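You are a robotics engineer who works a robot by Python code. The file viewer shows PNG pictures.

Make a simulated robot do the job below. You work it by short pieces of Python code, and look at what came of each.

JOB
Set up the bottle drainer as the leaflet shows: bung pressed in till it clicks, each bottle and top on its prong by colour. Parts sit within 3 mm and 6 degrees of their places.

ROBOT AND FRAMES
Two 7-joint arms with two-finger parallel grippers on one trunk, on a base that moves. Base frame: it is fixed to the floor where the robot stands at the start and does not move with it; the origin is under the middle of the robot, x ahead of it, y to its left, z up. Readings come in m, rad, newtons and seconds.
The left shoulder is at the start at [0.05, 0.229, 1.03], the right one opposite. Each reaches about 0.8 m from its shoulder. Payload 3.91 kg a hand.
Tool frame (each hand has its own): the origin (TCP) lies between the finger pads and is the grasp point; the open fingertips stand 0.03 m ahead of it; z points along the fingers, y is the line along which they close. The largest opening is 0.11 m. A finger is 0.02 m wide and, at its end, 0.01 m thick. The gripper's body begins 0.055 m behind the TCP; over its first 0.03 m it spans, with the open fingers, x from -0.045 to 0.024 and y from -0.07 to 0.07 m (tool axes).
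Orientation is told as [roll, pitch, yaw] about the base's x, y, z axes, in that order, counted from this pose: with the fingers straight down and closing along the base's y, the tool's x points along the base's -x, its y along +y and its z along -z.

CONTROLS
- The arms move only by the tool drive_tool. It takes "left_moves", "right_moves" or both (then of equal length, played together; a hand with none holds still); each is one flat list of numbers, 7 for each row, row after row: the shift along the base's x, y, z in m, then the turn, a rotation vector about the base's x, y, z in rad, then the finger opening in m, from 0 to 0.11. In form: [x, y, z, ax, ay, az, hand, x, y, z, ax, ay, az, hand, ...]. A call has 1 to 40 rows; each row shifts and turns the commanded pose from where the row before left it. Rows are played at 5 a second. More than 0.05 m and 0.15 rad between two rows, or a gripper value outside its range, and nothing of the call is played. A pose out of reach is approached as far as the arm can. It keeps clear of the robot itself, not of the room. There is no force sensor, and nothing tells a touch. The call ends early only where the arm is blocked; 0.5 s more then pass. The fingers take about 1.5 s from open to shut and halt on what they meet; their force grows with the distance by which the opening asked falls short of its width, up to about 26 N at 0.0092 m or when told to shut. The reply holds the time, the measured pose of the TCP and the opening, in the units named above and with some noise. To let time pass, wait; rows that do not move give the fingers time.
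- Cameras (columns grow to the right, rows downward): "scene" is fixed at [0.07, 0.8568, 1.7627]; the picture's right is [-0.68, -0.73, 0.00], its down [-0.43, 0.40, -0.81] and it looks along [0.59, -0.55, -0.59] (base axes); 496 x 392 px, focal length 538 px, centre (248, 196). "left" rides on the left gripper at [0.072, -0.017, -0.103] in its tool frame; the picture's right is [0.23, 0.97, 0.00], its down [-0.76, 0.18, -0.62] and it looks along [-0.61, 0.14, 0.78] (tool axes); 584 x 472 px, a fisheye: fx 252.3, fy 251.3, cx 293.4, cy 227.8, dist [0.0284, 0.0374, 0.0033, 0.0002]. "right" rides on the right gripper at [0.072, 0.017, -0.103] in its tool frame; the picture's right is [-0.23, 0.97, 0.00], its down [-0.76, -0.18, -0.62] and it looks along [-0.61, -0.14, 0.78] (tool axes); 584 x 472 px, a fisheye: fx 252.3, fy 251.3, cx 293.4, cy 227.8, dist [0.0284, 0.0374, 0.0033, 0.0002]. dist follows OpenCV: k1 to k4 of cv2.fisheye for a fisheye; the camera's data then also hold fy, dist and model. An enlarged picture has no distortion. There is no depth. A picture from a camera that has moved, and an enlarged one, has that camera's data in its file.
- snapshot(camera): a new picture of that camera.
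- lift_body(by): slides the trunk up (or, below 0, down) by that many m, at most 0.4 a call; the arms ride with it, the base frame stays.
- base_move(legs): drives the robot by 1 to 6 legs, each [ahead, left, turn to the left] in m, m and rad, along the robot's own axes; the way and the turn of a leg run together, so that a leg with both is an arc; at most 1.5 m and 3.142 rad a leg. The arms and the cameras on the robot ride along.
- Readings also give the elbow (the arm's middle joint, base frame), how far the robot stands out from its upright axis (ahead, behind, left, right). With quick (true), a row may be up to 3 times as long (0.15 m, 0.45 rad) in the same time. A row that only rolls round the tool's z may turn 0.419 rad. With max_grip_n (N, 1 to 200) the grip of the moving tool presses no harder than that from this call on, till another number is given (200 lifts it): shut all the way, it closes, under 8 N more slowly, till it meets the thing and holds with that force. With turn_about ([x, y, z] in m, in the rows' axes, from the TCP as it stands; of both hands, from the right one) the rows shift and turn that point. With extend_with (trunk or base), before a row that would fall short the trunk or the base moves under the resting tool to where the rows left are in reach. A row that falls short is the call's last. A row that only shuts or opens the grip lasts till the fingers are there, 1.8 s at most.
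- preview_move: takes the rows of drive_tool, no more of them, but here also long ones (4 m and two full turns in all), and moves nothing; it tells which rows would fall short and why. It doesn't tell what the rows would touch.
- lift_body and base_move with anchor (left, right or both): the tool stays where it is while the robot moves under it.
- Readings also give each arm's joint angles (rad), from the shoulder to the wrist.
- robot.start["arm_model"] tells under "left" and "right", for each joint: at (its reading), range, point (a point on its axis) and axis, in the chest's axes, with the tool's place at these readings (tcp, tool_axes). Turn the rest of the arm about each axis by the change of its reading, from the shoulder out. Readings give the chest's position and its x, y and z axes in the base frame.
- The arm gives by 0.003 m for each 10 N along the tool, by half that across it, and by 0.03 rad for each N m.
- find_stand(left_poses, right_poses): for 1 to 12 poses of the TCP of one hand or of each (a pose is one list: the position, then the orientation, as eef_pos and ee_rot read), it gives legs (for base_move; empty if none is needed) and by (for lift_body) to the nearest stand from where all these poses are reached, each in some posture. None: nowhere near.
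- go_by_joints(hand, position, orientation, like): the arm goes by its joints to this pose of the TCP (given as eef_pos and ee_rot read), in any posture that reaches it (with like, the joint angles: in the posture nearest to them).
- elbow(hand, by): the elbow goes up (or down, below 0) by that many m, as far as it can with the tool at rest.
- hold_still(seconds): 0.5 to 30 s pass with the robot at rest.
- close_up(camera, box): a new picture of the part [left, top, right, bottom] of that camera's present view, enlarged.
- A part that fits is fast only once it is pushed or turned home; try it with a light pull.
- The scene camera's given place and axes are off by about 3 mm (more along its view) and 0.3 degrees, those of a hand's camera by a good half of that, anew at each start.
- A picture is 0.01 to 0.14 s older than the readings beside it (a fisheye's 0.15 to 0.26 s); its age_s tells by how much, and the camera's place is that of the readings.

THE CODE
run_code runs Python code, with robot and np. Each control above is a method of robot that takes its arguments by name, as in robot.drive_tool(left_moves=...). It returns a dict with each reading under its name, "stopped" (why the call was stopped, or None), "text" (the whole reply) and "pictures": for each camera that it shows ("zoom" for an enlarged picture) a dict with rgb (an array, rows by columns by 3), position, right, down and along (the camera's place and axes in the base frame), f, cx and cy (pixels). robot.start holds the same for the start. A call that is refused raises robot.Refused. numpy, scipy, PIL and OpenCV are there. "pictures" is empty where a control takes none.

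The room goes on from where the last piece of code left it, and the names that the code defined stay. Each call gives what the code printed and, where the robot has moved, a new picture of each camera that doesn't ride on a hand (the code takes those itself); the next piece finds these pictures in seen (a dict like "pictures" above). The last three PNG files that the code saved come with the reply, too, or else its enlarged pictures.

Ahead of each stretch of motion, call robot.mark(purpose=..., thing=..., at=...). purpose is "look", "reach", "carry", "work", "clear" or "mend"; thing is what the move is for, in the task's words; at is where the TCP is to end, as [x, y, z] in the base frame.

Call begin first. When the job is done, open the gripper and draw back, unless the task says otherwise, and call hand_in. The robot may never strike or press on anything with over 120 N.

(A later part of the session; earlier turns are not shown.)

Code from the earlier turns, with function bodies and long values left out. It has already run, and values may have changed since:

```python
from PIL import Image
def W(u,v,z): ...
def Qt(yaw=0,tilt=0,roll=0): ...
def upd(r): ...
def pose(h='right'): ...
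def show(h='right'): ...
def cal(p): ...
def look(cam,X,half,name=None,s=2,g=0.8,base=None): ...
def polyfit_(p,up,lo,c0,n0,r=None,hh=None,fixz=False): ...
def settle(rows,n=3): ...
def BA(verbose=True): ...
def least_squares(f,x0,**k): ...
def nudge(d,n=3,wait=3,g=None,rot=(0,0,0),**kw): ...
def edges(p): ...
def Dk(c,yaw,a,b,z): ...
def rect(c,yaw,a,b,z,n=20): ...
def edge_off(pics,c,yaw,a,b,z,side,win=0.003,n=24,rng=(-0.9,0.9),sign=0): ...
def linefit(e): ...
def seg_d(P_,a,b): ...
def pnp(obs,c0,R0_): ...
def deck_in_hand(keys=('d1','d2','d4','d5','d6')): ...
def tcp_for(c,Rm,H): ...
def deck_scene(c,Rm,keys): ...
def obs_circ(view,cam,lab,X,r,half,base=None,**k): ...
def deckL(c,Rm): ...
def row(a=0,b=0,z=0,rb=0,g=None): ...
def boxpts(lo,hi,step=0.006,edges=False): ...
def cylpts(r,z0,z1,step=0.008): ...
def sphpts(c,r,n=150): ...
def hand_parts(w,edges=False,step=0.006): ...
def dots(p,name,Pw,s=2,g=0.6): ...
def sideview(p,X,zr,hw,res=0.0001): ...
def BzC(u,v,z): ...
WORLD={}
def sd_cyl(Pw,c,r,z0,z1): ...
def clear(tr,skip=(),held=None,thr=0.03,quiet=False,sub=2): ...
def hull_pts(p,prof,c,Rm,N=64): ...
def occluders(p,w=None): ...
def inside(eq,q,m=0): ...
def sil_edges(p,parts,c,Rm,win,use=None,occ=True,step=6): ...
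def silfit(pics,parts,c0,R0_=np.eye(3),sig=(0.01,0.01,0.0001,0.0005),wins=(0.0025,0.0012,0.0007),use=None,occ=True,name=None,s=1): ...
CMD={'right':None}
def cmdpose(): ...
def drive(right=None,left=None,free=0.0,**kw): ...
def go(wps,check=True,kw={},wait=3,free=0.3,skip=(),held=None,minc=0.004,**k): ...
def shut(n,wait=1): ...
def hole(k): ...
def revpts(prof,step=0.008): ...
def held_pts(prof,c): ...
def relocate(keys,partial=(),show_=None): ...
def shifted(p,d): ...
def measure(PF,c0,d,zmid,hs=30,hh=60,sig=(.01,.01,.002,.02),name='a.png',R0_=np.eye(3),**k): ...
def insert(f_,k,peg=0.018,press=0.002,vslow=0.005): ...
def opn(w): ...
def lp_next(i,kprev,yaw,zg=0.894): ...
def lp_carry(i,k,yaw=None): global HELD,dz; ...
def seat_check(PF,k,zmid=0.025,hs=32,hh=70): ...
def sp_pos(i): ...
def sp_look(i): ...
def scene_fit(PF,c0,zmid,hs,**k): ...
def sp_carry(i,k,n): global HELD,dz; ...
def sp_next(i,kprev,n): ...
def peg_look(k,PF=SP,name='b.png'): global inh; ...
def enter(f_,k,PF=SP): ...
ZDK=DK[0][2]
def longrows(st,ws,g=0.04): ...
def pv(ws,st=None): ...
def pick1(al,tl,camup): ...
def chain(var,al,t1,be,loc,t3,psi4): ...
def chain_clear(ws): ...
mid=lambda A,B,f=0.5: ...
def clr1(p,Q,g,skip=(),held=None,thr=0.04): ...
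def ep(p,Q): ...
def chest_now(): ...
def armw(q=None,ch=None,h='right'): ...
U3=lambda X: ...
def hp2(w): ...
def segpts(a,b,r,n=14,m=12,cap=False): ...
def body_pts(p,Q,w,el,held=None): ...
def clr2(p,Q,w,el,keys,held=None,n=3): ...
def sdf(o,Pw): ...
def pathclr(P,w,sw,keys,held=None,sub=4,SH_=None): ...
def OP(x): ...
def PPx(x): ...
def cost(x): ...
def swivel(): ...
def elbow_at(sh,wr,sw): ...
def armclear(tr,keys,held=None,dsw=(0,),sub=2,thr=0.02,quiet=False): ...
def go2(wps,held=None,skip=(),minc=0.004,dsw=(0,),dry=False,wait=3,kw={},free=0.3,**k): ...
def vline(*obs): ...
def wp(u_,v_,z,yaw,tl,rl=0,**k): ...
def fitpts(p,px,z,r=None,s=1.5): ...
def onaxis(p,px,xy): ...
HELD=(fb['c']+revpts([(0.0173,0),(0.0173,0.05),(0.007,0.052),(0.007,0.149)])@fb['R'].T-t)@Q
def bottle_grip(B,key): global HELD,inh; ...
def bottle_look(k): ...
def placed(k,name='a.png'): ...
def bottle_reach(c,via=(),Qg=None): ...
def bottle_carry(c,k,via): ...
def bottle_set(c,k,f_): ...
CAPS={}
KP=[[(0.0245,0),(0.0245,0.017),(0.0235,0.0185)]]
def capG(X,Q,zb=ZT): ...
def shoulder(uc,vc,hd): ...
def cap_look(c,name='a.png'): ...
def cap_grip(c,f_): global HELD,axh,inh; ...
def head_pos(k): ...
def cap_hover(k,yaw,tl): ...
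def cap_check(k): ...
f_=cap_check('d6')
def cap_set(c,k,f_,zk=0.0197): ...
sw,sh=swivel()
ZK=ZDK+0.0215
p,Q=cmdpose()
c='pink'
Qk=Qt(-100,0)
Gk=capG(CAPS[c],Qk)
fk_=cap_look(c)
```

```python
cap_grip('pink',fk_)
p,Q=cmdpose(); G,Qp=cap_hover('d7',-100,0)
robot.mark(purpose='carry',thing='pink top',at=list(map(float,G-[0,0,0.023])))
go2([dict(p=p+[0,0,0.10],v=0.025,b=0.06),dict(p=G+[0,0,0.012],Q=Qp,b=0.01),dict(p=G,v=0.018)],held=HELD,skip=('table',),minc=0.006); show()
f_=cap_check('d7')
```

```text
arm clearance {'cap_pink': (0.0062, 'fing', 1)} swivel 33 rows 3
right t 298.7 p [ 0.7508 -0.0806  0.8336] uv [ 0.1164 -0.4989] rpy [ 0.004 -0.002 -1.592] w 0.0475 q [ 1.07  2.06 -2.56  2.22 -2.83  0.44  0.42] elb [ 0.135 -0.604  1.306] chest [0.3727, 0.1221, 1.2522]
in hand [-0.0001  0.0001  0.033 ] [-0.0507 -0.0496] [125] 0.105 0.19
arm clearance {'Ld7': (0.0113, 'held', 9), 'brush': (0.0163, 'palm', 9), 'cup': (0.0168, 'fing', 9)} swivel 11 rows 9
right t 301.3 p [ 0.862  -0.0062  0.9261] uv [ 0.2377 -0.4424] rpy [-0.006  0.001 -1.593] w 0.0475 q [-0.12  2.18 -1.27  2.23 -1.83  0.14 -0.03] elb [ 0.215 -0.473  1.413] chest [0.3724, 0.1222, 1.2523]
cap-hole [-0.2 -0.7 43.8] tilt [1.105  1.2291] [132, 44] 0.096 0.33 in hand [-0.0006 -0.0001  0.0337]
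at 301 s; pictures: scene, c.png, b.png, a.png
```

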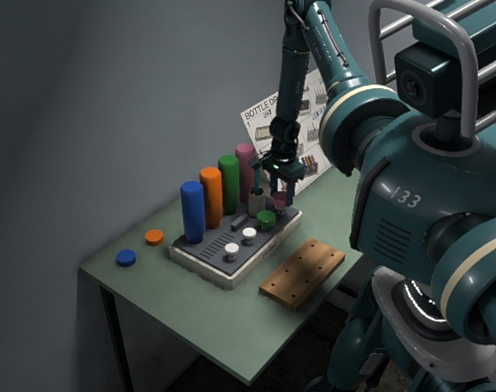

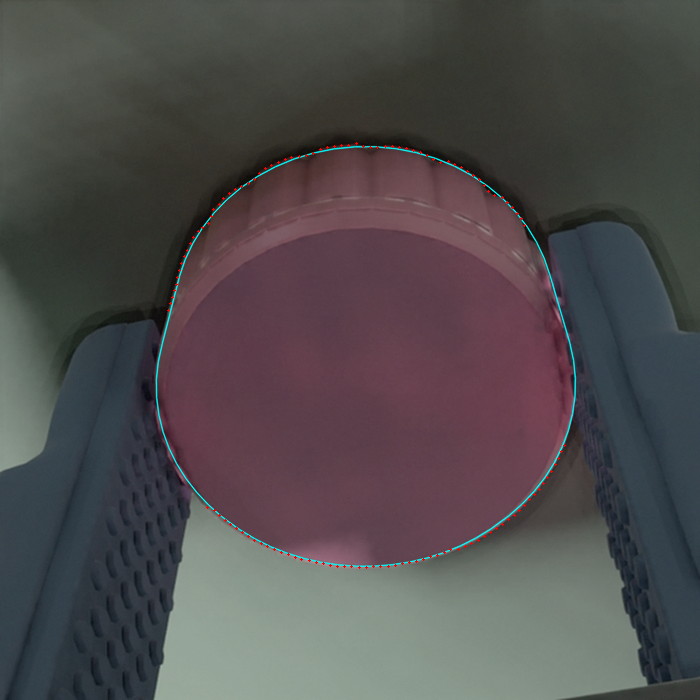

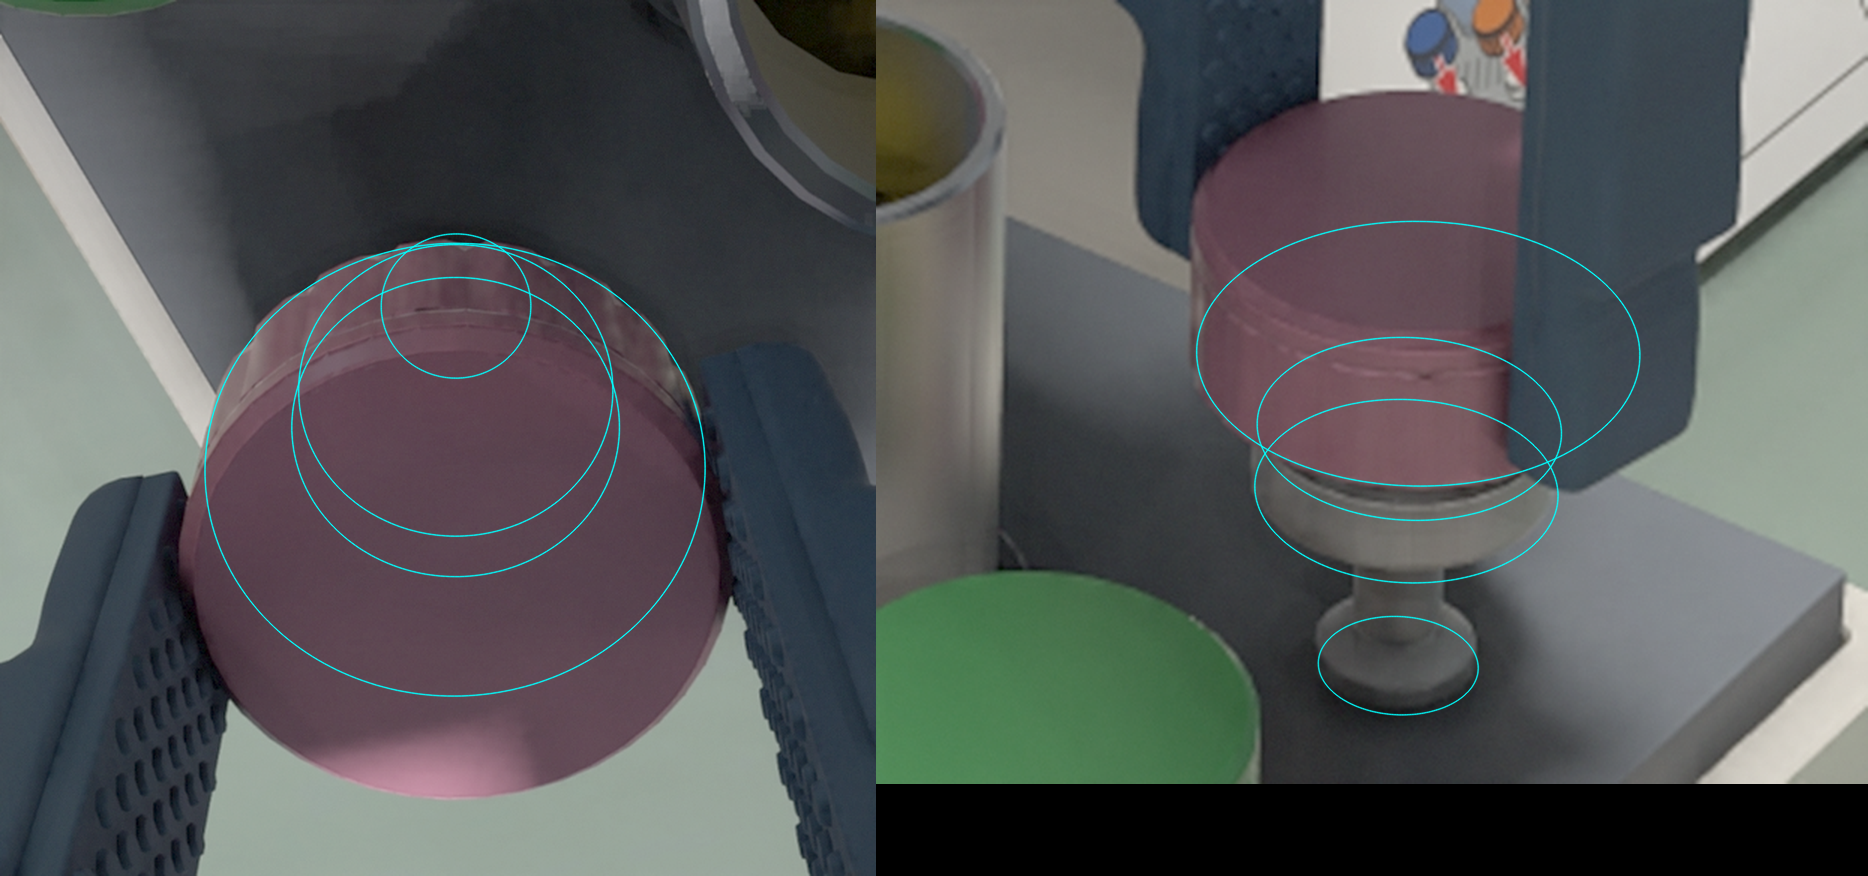

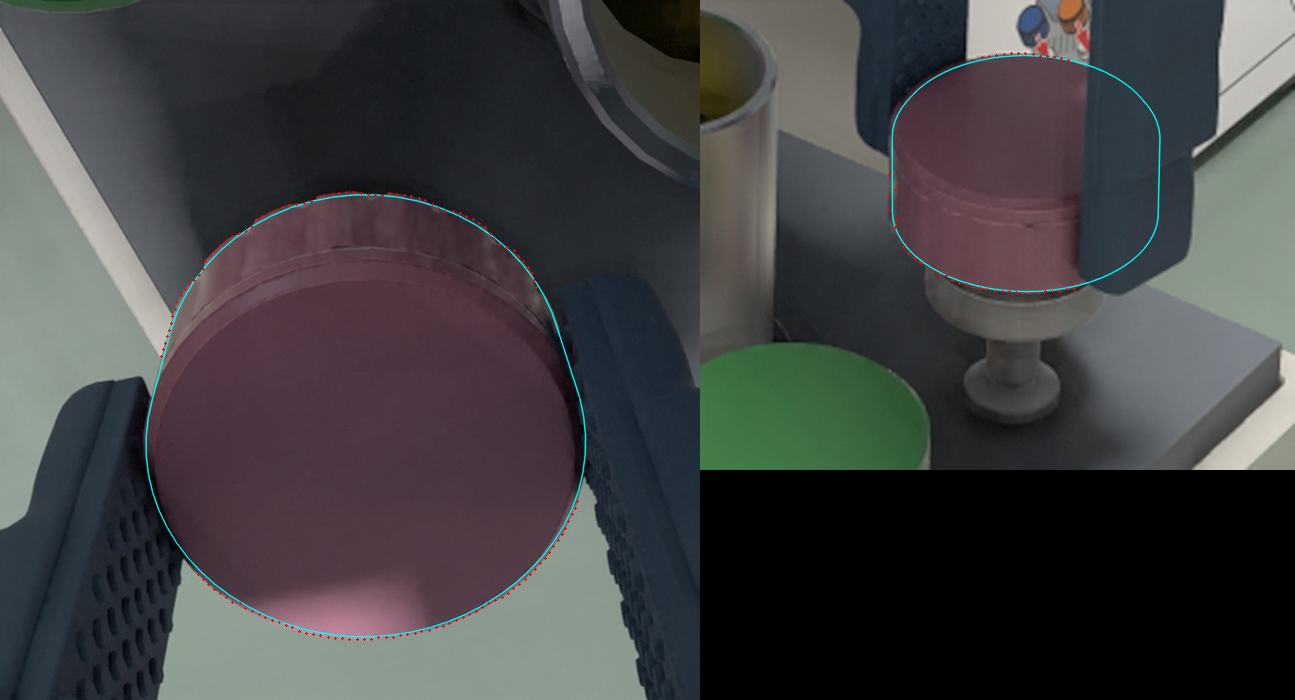

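```python
p,Q=cmdpose(); print(pv([dict(p=p+[0,0,-0.023])]))
f_['c']=f_['c']-[0.0001,0.0002,0]
f3=cap_set('pink','d7',f_,zk=0.0215); show()
```

```text
OK
went [ -1.1   0.4 -22.6] of [  0.5763   0.6748 -22.3077] short [-1.4081 -0.2852 -0.3109]
cap-hole [-0.8  0.5 22.4] tilt [0.3868 1.9062] [134, 49] 0.07 0.04 in hand [0.     0.0001 0.0325]
free: cap-hole [ 0.4 -0.2 21.3] tilt [ 0.1139 -0.1685] [170, 62] 0.091 0.46
right t 303.1 p [ 0.8628 -0.0053  0.9032] uv [ 0.2386 -0.4416] rpy [-0.004 -0.001 -1.595] w 0.0599 q [ 0.    2.08 -1.33  2.19 -1.97  0.23  0.06] elb [ 0.217 -0.499  1.387] chest [0.3724, 0.1224, 1.2522]
at 303 s; pictures: scene, b.png, a.png, c.png
```

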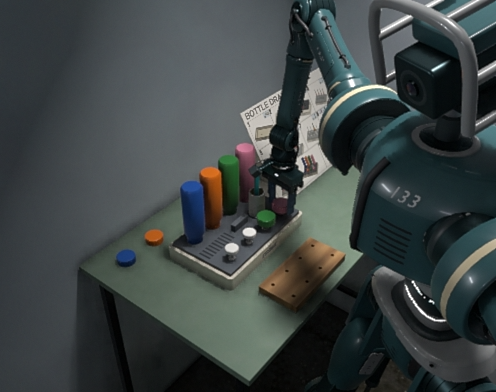

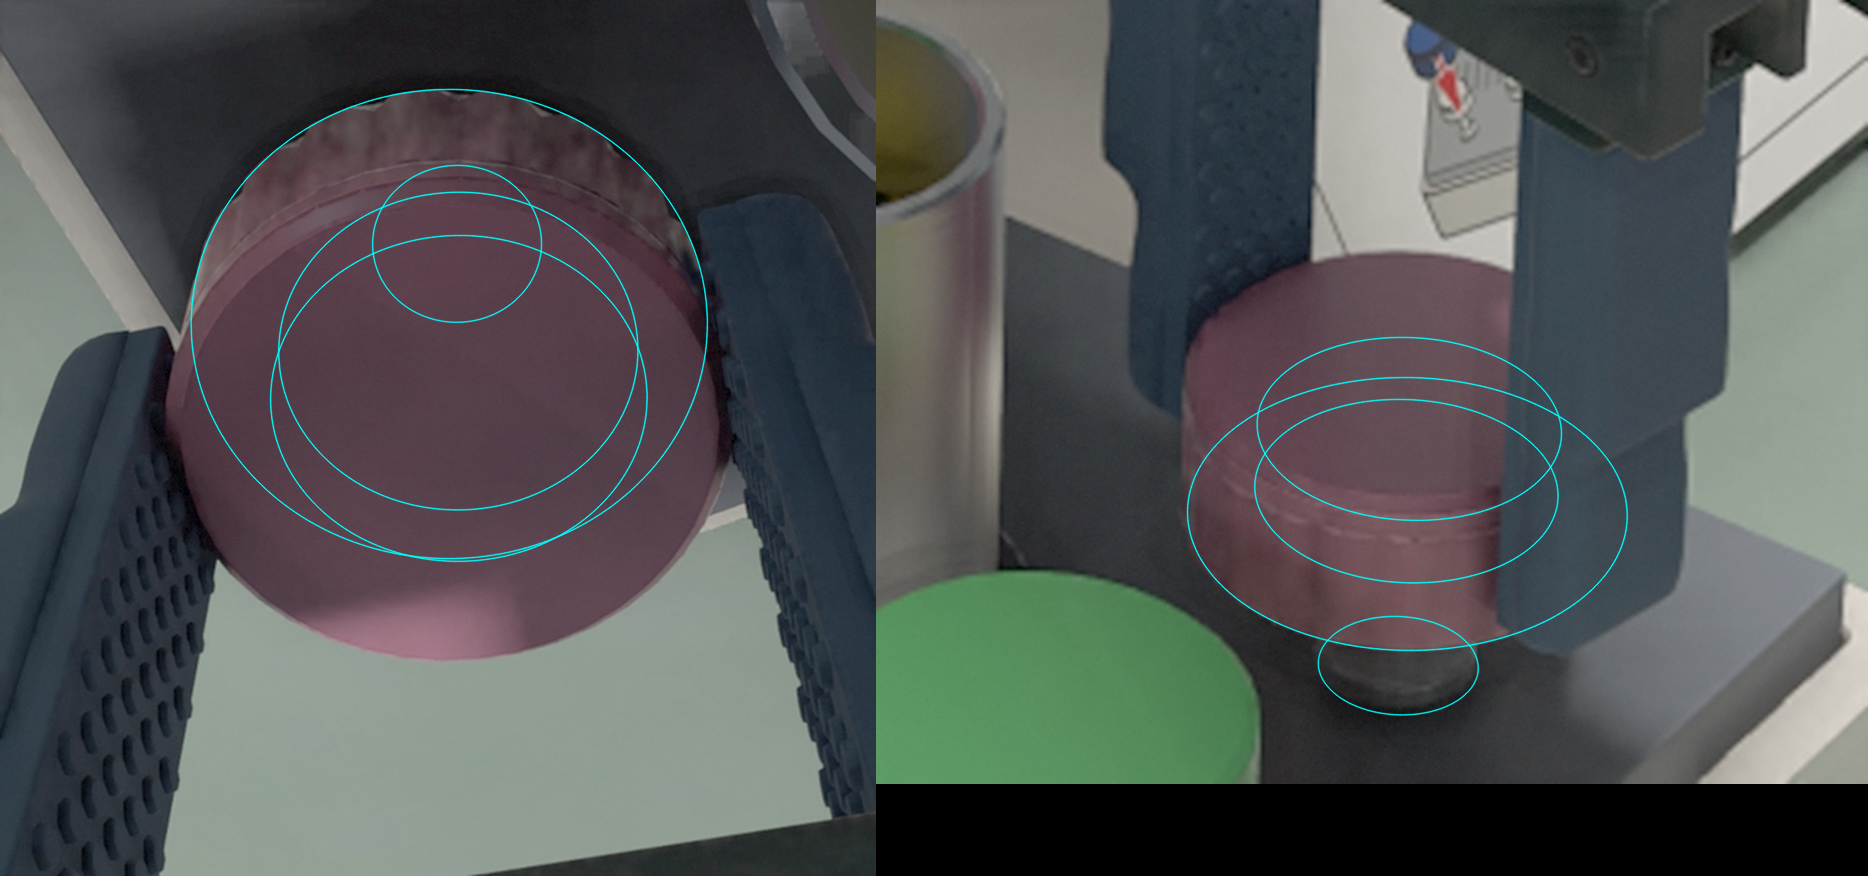

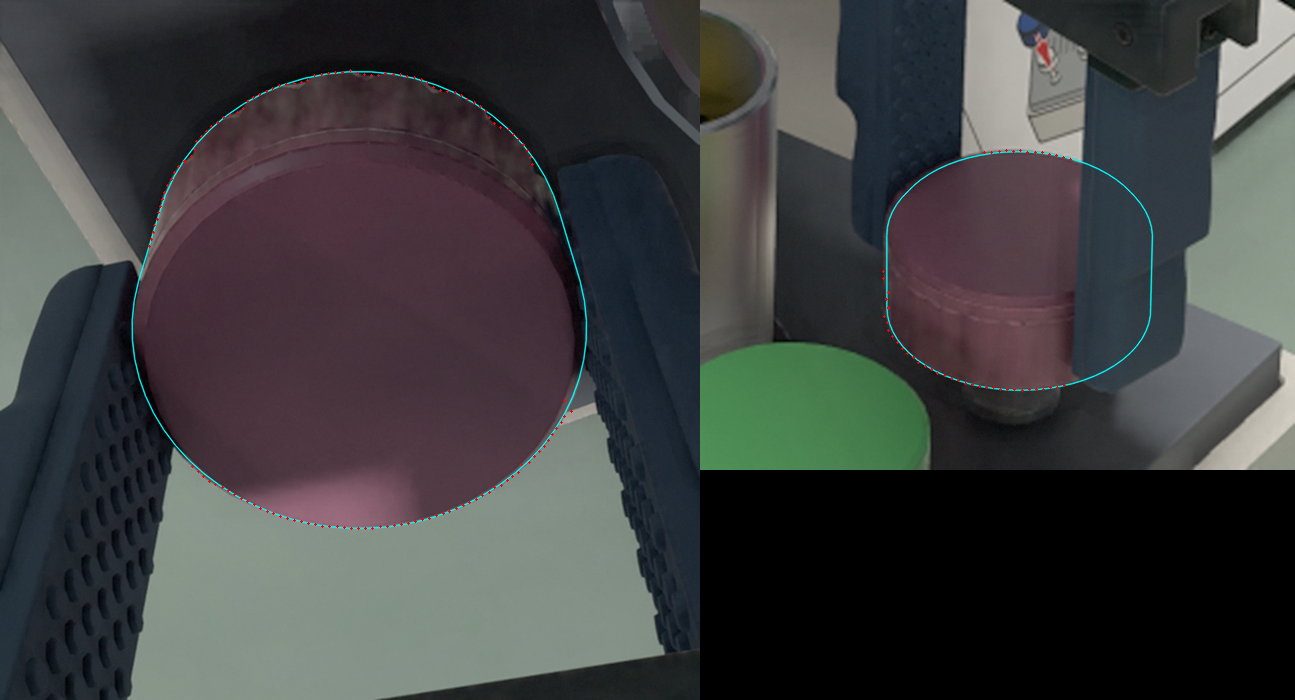

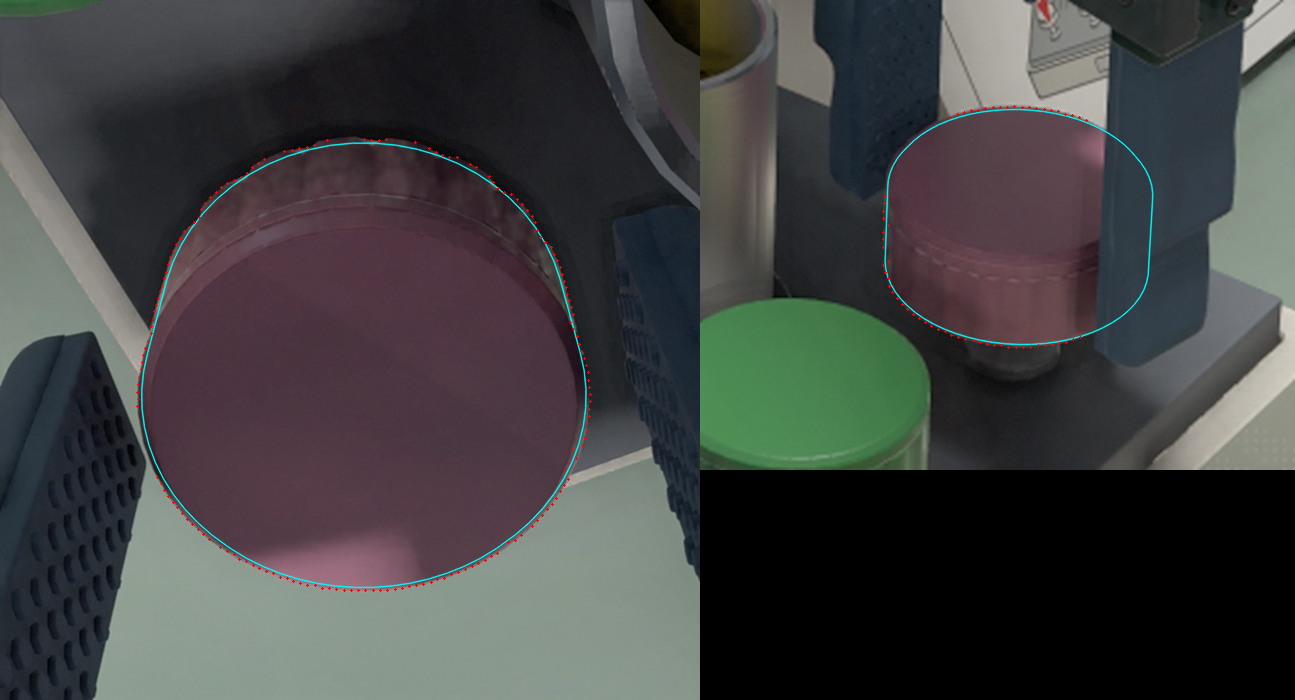

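```python
c='orange'; Qk=Qt(-70,0); Gk=capG(CAPS[c],Qk); p,Q=cmdpose()
robot.mark(purpose='reach',thing='orange top',at=list(map(float,Gk)))
wk=[dict(p=p+[0,0,0.045],v=0.02,b=0.01),dict(p=W(0.236,-0.44,1.085),b=0.045),dict(p=W(0.465,-0.195,1.09),Q=Qt(-72,0),g=0.064,b=0.05),dict(p=Gk+[0,0,0.10],Q=Qk,b=0.02),dict(p=Gk+[0,0,0.038],v=0.025)]
go2(wk,minc=0.003,dsw=(0,30,60)); show(); print(swivel())
fk_=cap_look(c)
go2([dict(p=Gk)],dry=True,skip=('table',),dsw=(0,10))
```

```text
arm clearance {'Ld7': (0.0047, 'fing', 0), 'cup': (0.0154, 'fing', 0), 'brush': (0.0159, 'palm', 0)} swivel 14 rows 22
PREVIEW: right hand would fall short: row 20, 21, 22 (row 20: joint 1 at its end (1 is at the shoulder); short by 0.025 m and 0.0 rad; another posture of the arm reaches the last pose; with extend_with the robot looks for a place from which the rows are in reach)
Traceback (most recent call last):
  File "code158", line 4, in <module>
    go2(wk,minc=0.003,dsw=(0,30,60)); show(); print(swivel())
    ~~~^^^^^^^^^^^^^^^^^^^^^^^^^^^^^
  File "code114", line 27, in go2
    if 'every row is in reach' not in t: print('PREVIEW:',t); raise RuntimeError('not in reach')
                                                              ^^^^^^^^^^^^^^^^^^^^^^^^^^^^^^^^^^
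RuntimeError: not in reach
at 303 s; pictures: scene
```

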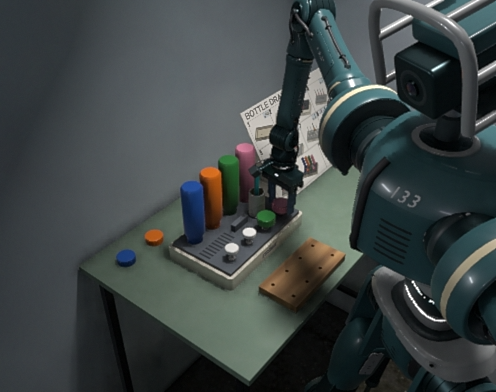

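```python
go2([dict(p=p+[0,0,0.045],v=0.02,b=0.01),dict(p=W(0.232,-0.445,1.05),v=0.035)],minc=0.003,dsw=(0,30),wait=1); show(); print(swivel())
pc,Qc_=cmdpose()
wk2=[dict(p=W(0.27,-0.40,1.09),b=0.03),dict(p=W(0.465,-0.195,1.09),Q=Qt(-72,0),g=0.064,b=0.05),dict(p=Gk+[0,0,0.10],Q=Qk,b=0.02),dict(p=Gk+[0,0,0.038],v=0.025)]
print(pv(wk2+[dict(p=Gk)]))
```

```text
arm clearance {'Ld7': (0.0047, 'fing', 0), 'cup': (0.0154, 'fing', 0), 'brush': (0.0159, 'palm', 0)} swivel 14 rows 7
right t 305.1 p [ 0.8573 -0.0089  1.05  ] uv [ 0.2327 -0.4443] rpy [-0.004 -0.001 -1.593] w 0.0599 q [ 0.49  2.56 -1.38  2.36 -1.15  0.65 -0.78] elb [ 0.072 -0.538  1.475] chest [0.3733, 0.1225, 1.2542]
(np.float64(33.58693604134487), array([0.5992, 0.0602, 1.2542]))
OK
at 305 s; pictures: scene
```

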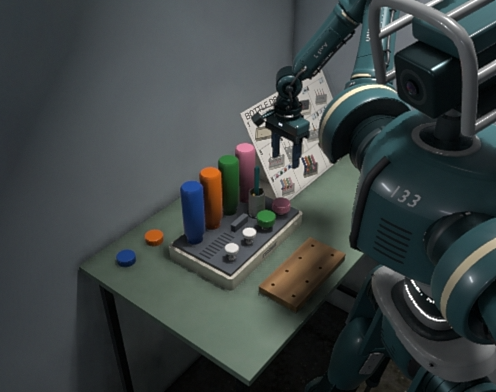

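```python
go2(wk2,minc=0.005,dsw=(0,30,50)); show(); print(swivel())
fk_=cap_look(c)
go2([dict(p=Gk)],dry=True,skip=('table',),dsw=(0,10))
```

```text
arm clearance {} swivel 34 rows 17
PREVIEW: right hand would fall short: row 15, 16, 17 (row 15: joint 1 at its end (1 is at the shoulder); short by 0.025 m and 0.0 rad; another posture of the arm reaches the last pose; with extend_with the robot looks for a place from which the rows are in reach)
Traceback (most recent call last):
  File "code160", line 1, in <module>
    go2(wk2,minc=0.005,dsw=(0,30,50)); show(); print(swivel())
    ~~~^^^^^^^^^^^^^^^^^^^^^^^^^^^^^^
  File "code114", line 27, in go2
    if 'every row is in reach' not in t: print('PREVIEW:',t); raise RuntimeError('not in reach')
                                                              ^^^^^^^^^^^^^^^^^^^^^^^^^^^^^^^^^^
RuntimeError: not in reach
at 305 s; pictures: scene
```

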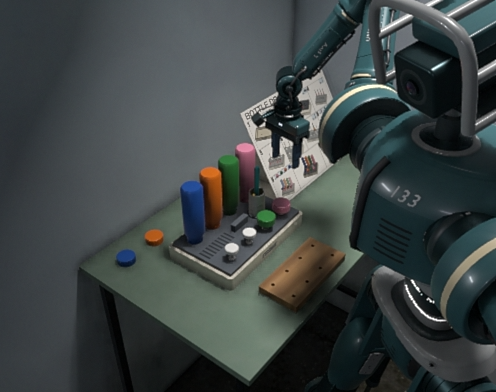

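```python
r=robot.elbow(hand='right',by=-0.2); upd(r); CMD['right']=None; print(r['stopped']); show(); print(swivel())
go2(wk2,minc=0.005,dsw=(0,-20),dry=True)
```

```text
None
right t 307.0 p [ 0.8579 -0.0078  1.0498] uv [ 0.2334 -0.4433] rpy [-0.004 -0.001 -1.595] w 0.0599 q [ 1.43  2.49 -1.59  2.36 -1.56  1.42 -0.59] elb [ 0.011 -0.645  1.284] chest [0.3717, 0.122, 1.2524]
(np.float64(81.79250238599244), array([0.5976, 0.0597, 1.2524]))
arm clearance {} swivel 82 rows 17
at 307 s; pictures: scene
```

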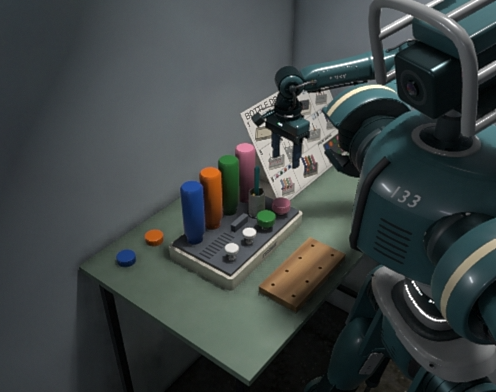

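```python
go2(wk2,minc=0.005,dsw=(0,-20)); show(); print(swivel())
fk_=cap_look(c)
go2([dict(p=Gk)],dry=True,skip=('table',),dsw=(0,10))
```

```text
arm clearance {} swivel 82 rows 17
right t 311.1 p [1.0562 0.2816 0.8696] uv [ 0.4737 -0.1877] rpy [ 0.002  0.005 -1.062] w 0.0636 q [ 1.06  1.12 -1.46  1.08 -1.6   1.16 -1.04] elb [ 0.287 -0.387  1.183] chest [0.3714, 0.123, 1.255]
(np.float64(78.6286723922469), array([0.5973, 0.0607, 1.255 ]))
orange [ 0.4757 -0.1854  0.8008] [ 0.476  -0.1848  0.8008] [170] 0.108 0.05
arm clearance {'cap_orange': (0.0067, 'fing', 1)} swivel 79 rows 3
at 311 s; pictures: scene, a.png
```

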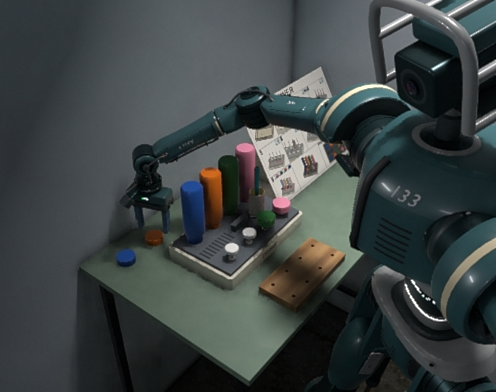

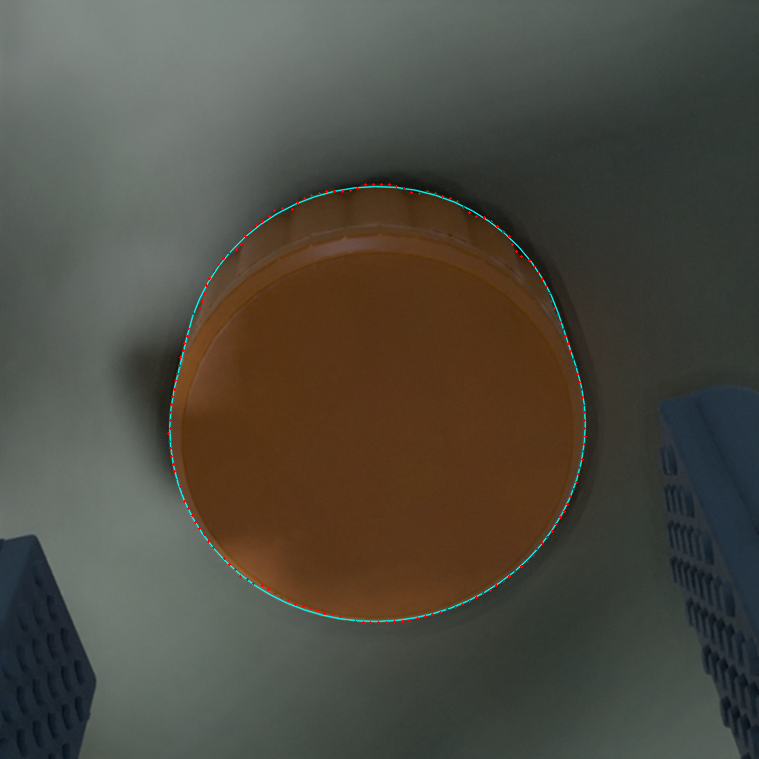

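```python
cap_grip('orange',fk_)
p,Q=cmdpose(); G,Qp=cap_hover('d5',-55,0)
robot.mark(purpose='carry',thing='orange top',at=list(map(float,G-[0,0,0.023])))
go2([dict(p=p+[0,0,0.05],v=0.022,b=0.025),dict(p=W(0.42,-0.115,0.955),b=0.05),dict(p=W(0.27,-0.125,0.965),Q=Qt(-62,0),b=0.06),dict(p=G+[0,0,0.025],Q=Qp,b=0.018),dict(p=G,v=0.018)],held=HELD,skip=('table',),minc=0.008,dsw=(0,15)); show()
f_=cap_check('d5')
```

```text
arm clearance {'cap_orange': (0.0059, 'fing', 3)} swivel 79 rows 3
right t 313.9 p [1.0578 0.284  0.8347] uv [ 0.4756 -0.1855] rpy [ 0.002  0.005 -1.062] w 0.0486 q [ 1.    1.04 -1.46  0.95 -1.58  1.09 -1.09] elb [ 0.285 -0.367  1.161] chest [0.3714, 0.1229, 1.255]
in hand [-0.0008  0.      0.0338] [-0.0798  0.0418] [129] 0.098 0.43
arm clearance {'Ld5': (0.0112, 'held', 16), 'pl_blue': (0.0171, 'palm', 11), 'pl_orange': (0.0196, 'fore', 0)} swivel 77 rows 16
right t 318.1 p [0.8339 0.1405 0.927 ] uv [ 0.2324 -0.2931] rpy [ 0.    -0.003 -0.802] w 0.0486 q [ 1.02  1.77 -1.66  2.31 -1.95  1.05 -0.61] elb [ 0.213 -0.548  1.275] chest [0.3714, 0.1229, 1.2547]
cap-hole [-0.6  0.5 45.1] tilt [-0.3128  1.2652] [139, 81] 0.141 0.28 in hand [-0.0005 -0.0002  0.0333]
at 318 s; pictures: scene, c.png, b.png, a.png
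```

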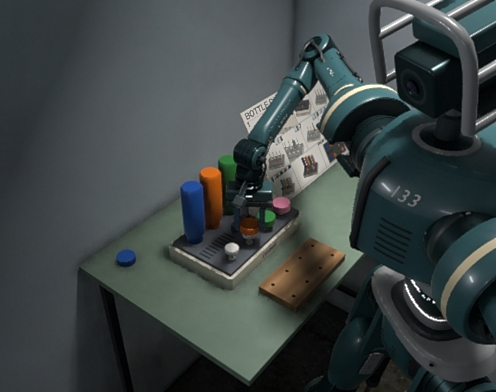

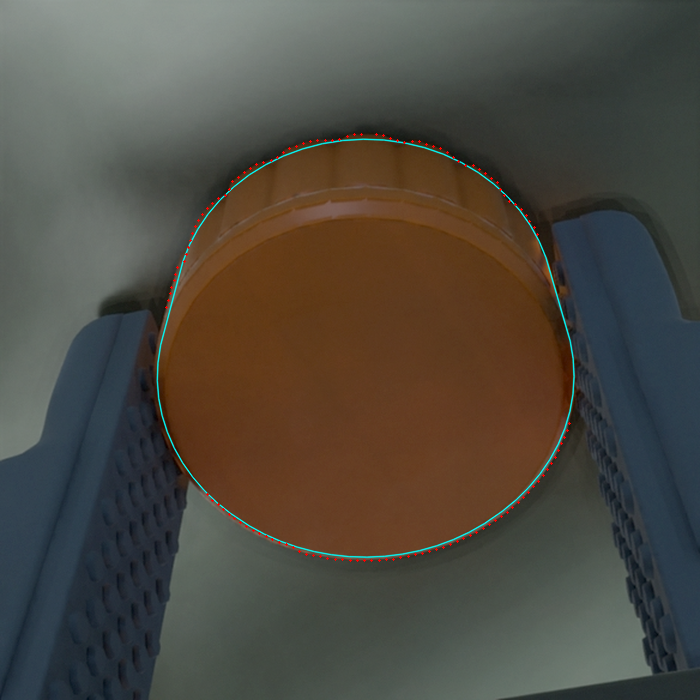

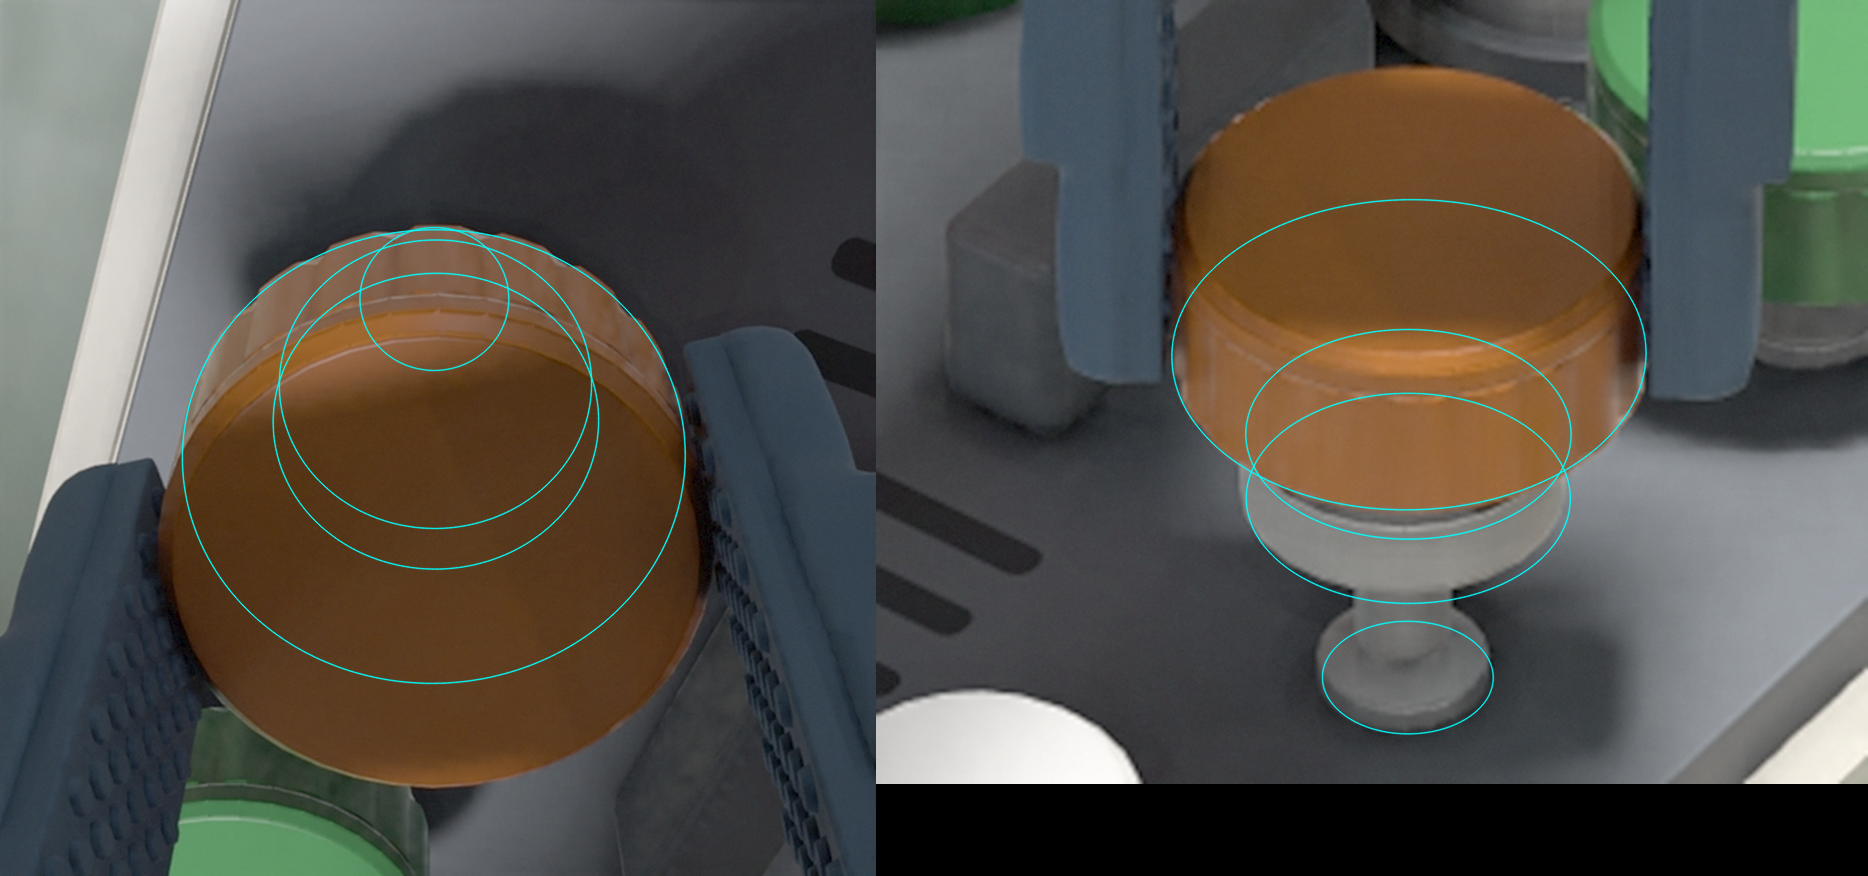

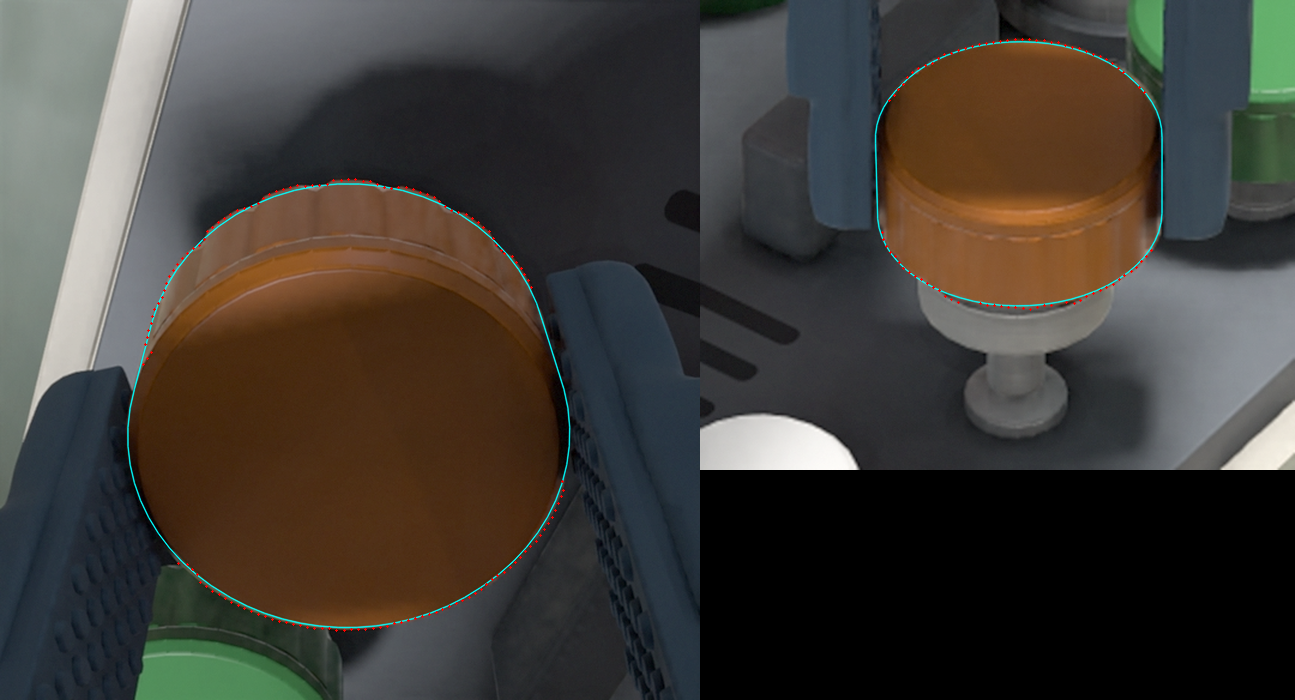

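```python
f_['c']=f_['c']-[0.0003,0,0]
f3=cap_set('orange','d5',f_,zk=0.0215)
c='blue'; Qk=Qt(-30,11); Gk=capG(CAPS[c],Qk); p,Q=cmdpose()
robot.mark(purpose='reach',thing='blue top',at=list(map(float,Gk)))
go2([dict(p=p+[0,0,0.05],v=0.022,b=0.02),dict(p=W(0.26,-0.125,0.965),Q=Qt(-45,4),b=0.06,g=0.064),dict(p=W(0.445,-0.075,0.94),Q=Qk,b=0.04),dict(p=Gk-0.038*Qk[:,2],v=0.025)],minc=0.003,dsw=(0,15)); show(); print(swivel())
fk_=cap_look(c)
go2([dict(p=Gk)],dry=True,skip=('table',),dsw=(0,10))
```

```text
went [  0.4  -1.1 -23.3] of [  1.2179  -0.7451 -23.5571] short [-0.6183 -0.1254  0.2835]
cap-hole [-0.1 -0.4 22.2] tilt [0.2611 1.9807] [139, 76] 0.099 0.22 in hand [-0.0002 -0.      0.0328]
free: cap-hole [ 0.7 -2.2 21.9] tilt [-0.7998  4.2873] [185, 67] 0.13 0.34
arm clearance {'Ld5': (0.0046, 'fing', 0)} swivel 64 rows 15
right t 323.6 p [1.0308 0.3891 0.8722] uv [ 0.465  -0.0776] rpy [ 0.003 -0.195 -0.372] w 0.0644 q [ 1.15  0.83 -1.49  0.97 -1.88  1.24 -1.46] elb [ 0.283 -0.3    1.161] chest [0.3713, 0.1229, 1.2534]
(np.float64(85.49905018606268), array([0.5972, 0.0606, 1.2534]))
blue [ 0.4759 -0.0838  0.8008] [ 0.4741 -0.0831  0.8008] [168] 0.077 0.15
arm clearance {'cap_blue': (0.007, 'fing', 2)} swivel 85 rows 3
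at 324 s; pictures: scene, b.png, c.png, a.png
```

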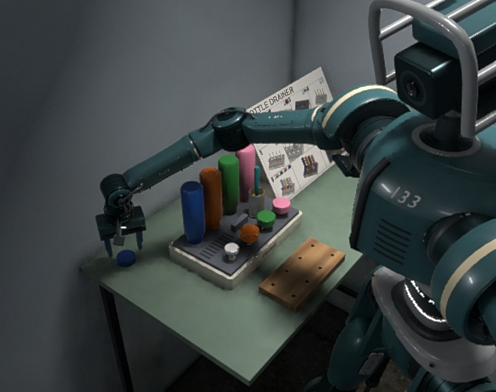

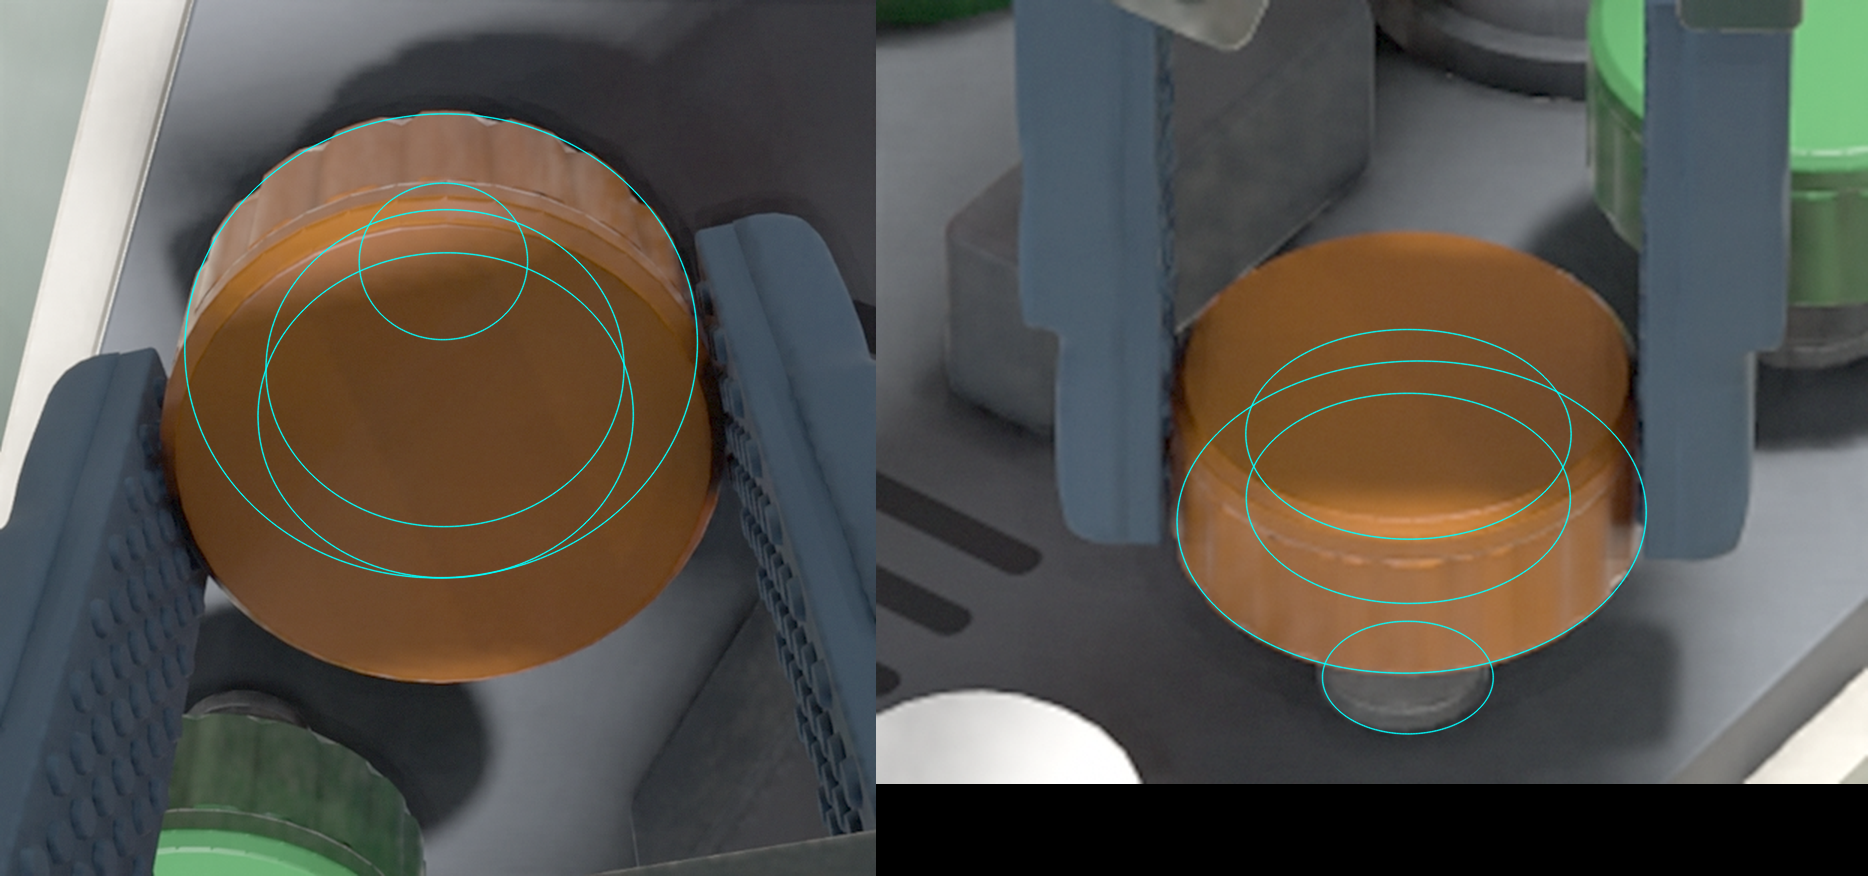

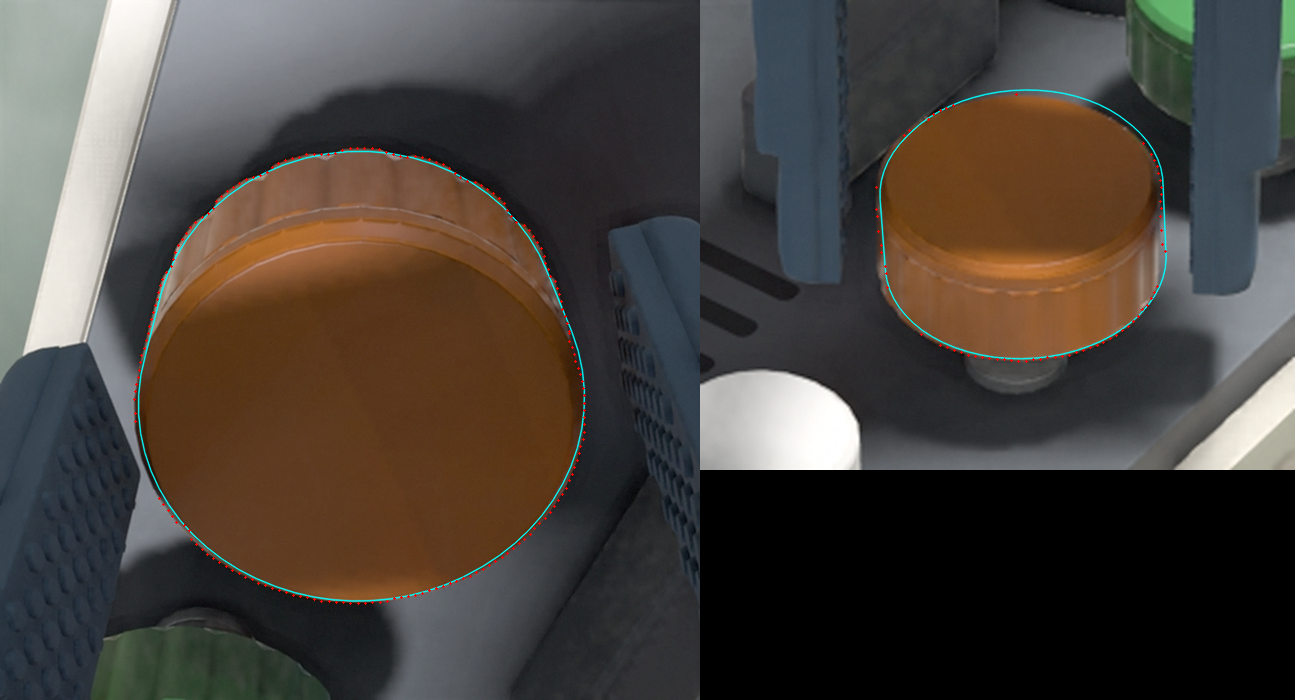

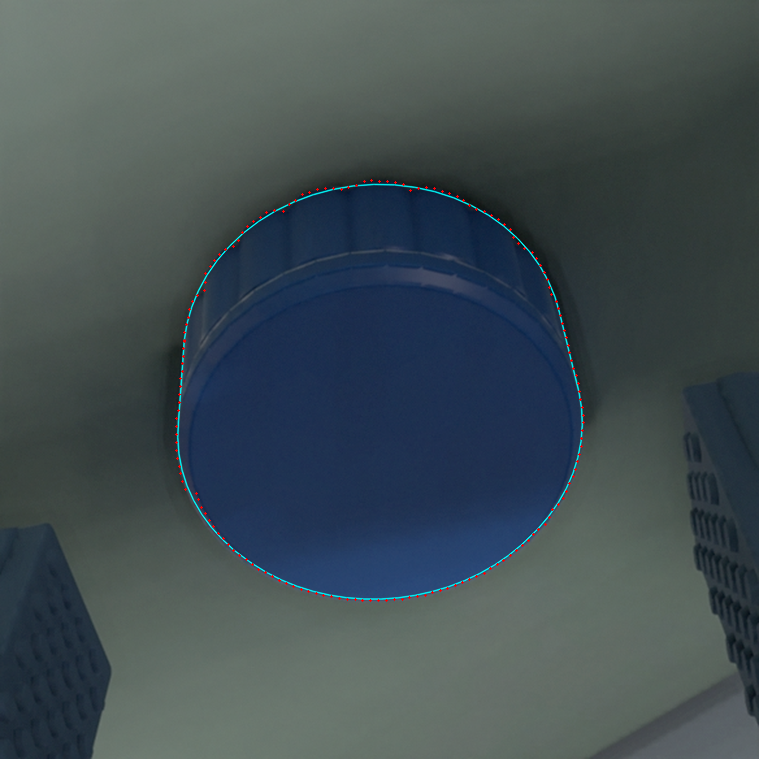

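```python
def caps_scene(keys,name='a.png'):
    ims=[]
    for k in keys:
        H=hole(k); sr=look('scene',H+[0,0,0.025],17)
        f1=silfit([sr],KP,H+[0,0,0.0218],s=1.3,sig=(.004,.004,.0001,.0005),occ=False)
        f2=silfit([sr],KP,H+[0,0,0.0218],s=1.3,sig=(.004,.004,.0001,.08),occ=False)
        print(k,'level fit',np.round((f1['c']-H)*1e3,1),f1['n'],f1['res'],f1['grow'],'| free tilt',np.round((f2['c']-H)*1e3,1),np.round(np.degrees(f2['R'][:2,2]),1),f2['res']); ims.append(f1['img'])
    Image.fromarray(np.hstack(ims)).save(name)
caps_scene(('d5','d6','d7'))
```

```text
d5 level fit [ 0.4 -0.3 21.8] [142] 0.143 0.31 | free tilt [ 0.6 -0.5 21.8] [-1.   1.2] 0.101
d6 level fit [ 0.3 -0.5 21.8] [136] 0.13 0.34 | free tilt [ 0.5 -0.7 21.8] [-1.   1.6] 0.074
d7 level fit [ 0.3  0.4 21.8] [132] 0.103 0.34 | free tilt [ 0.5  0.2 21.8] [-1.1  1.6] 0.083
at 324 s; pictures: a.png
```

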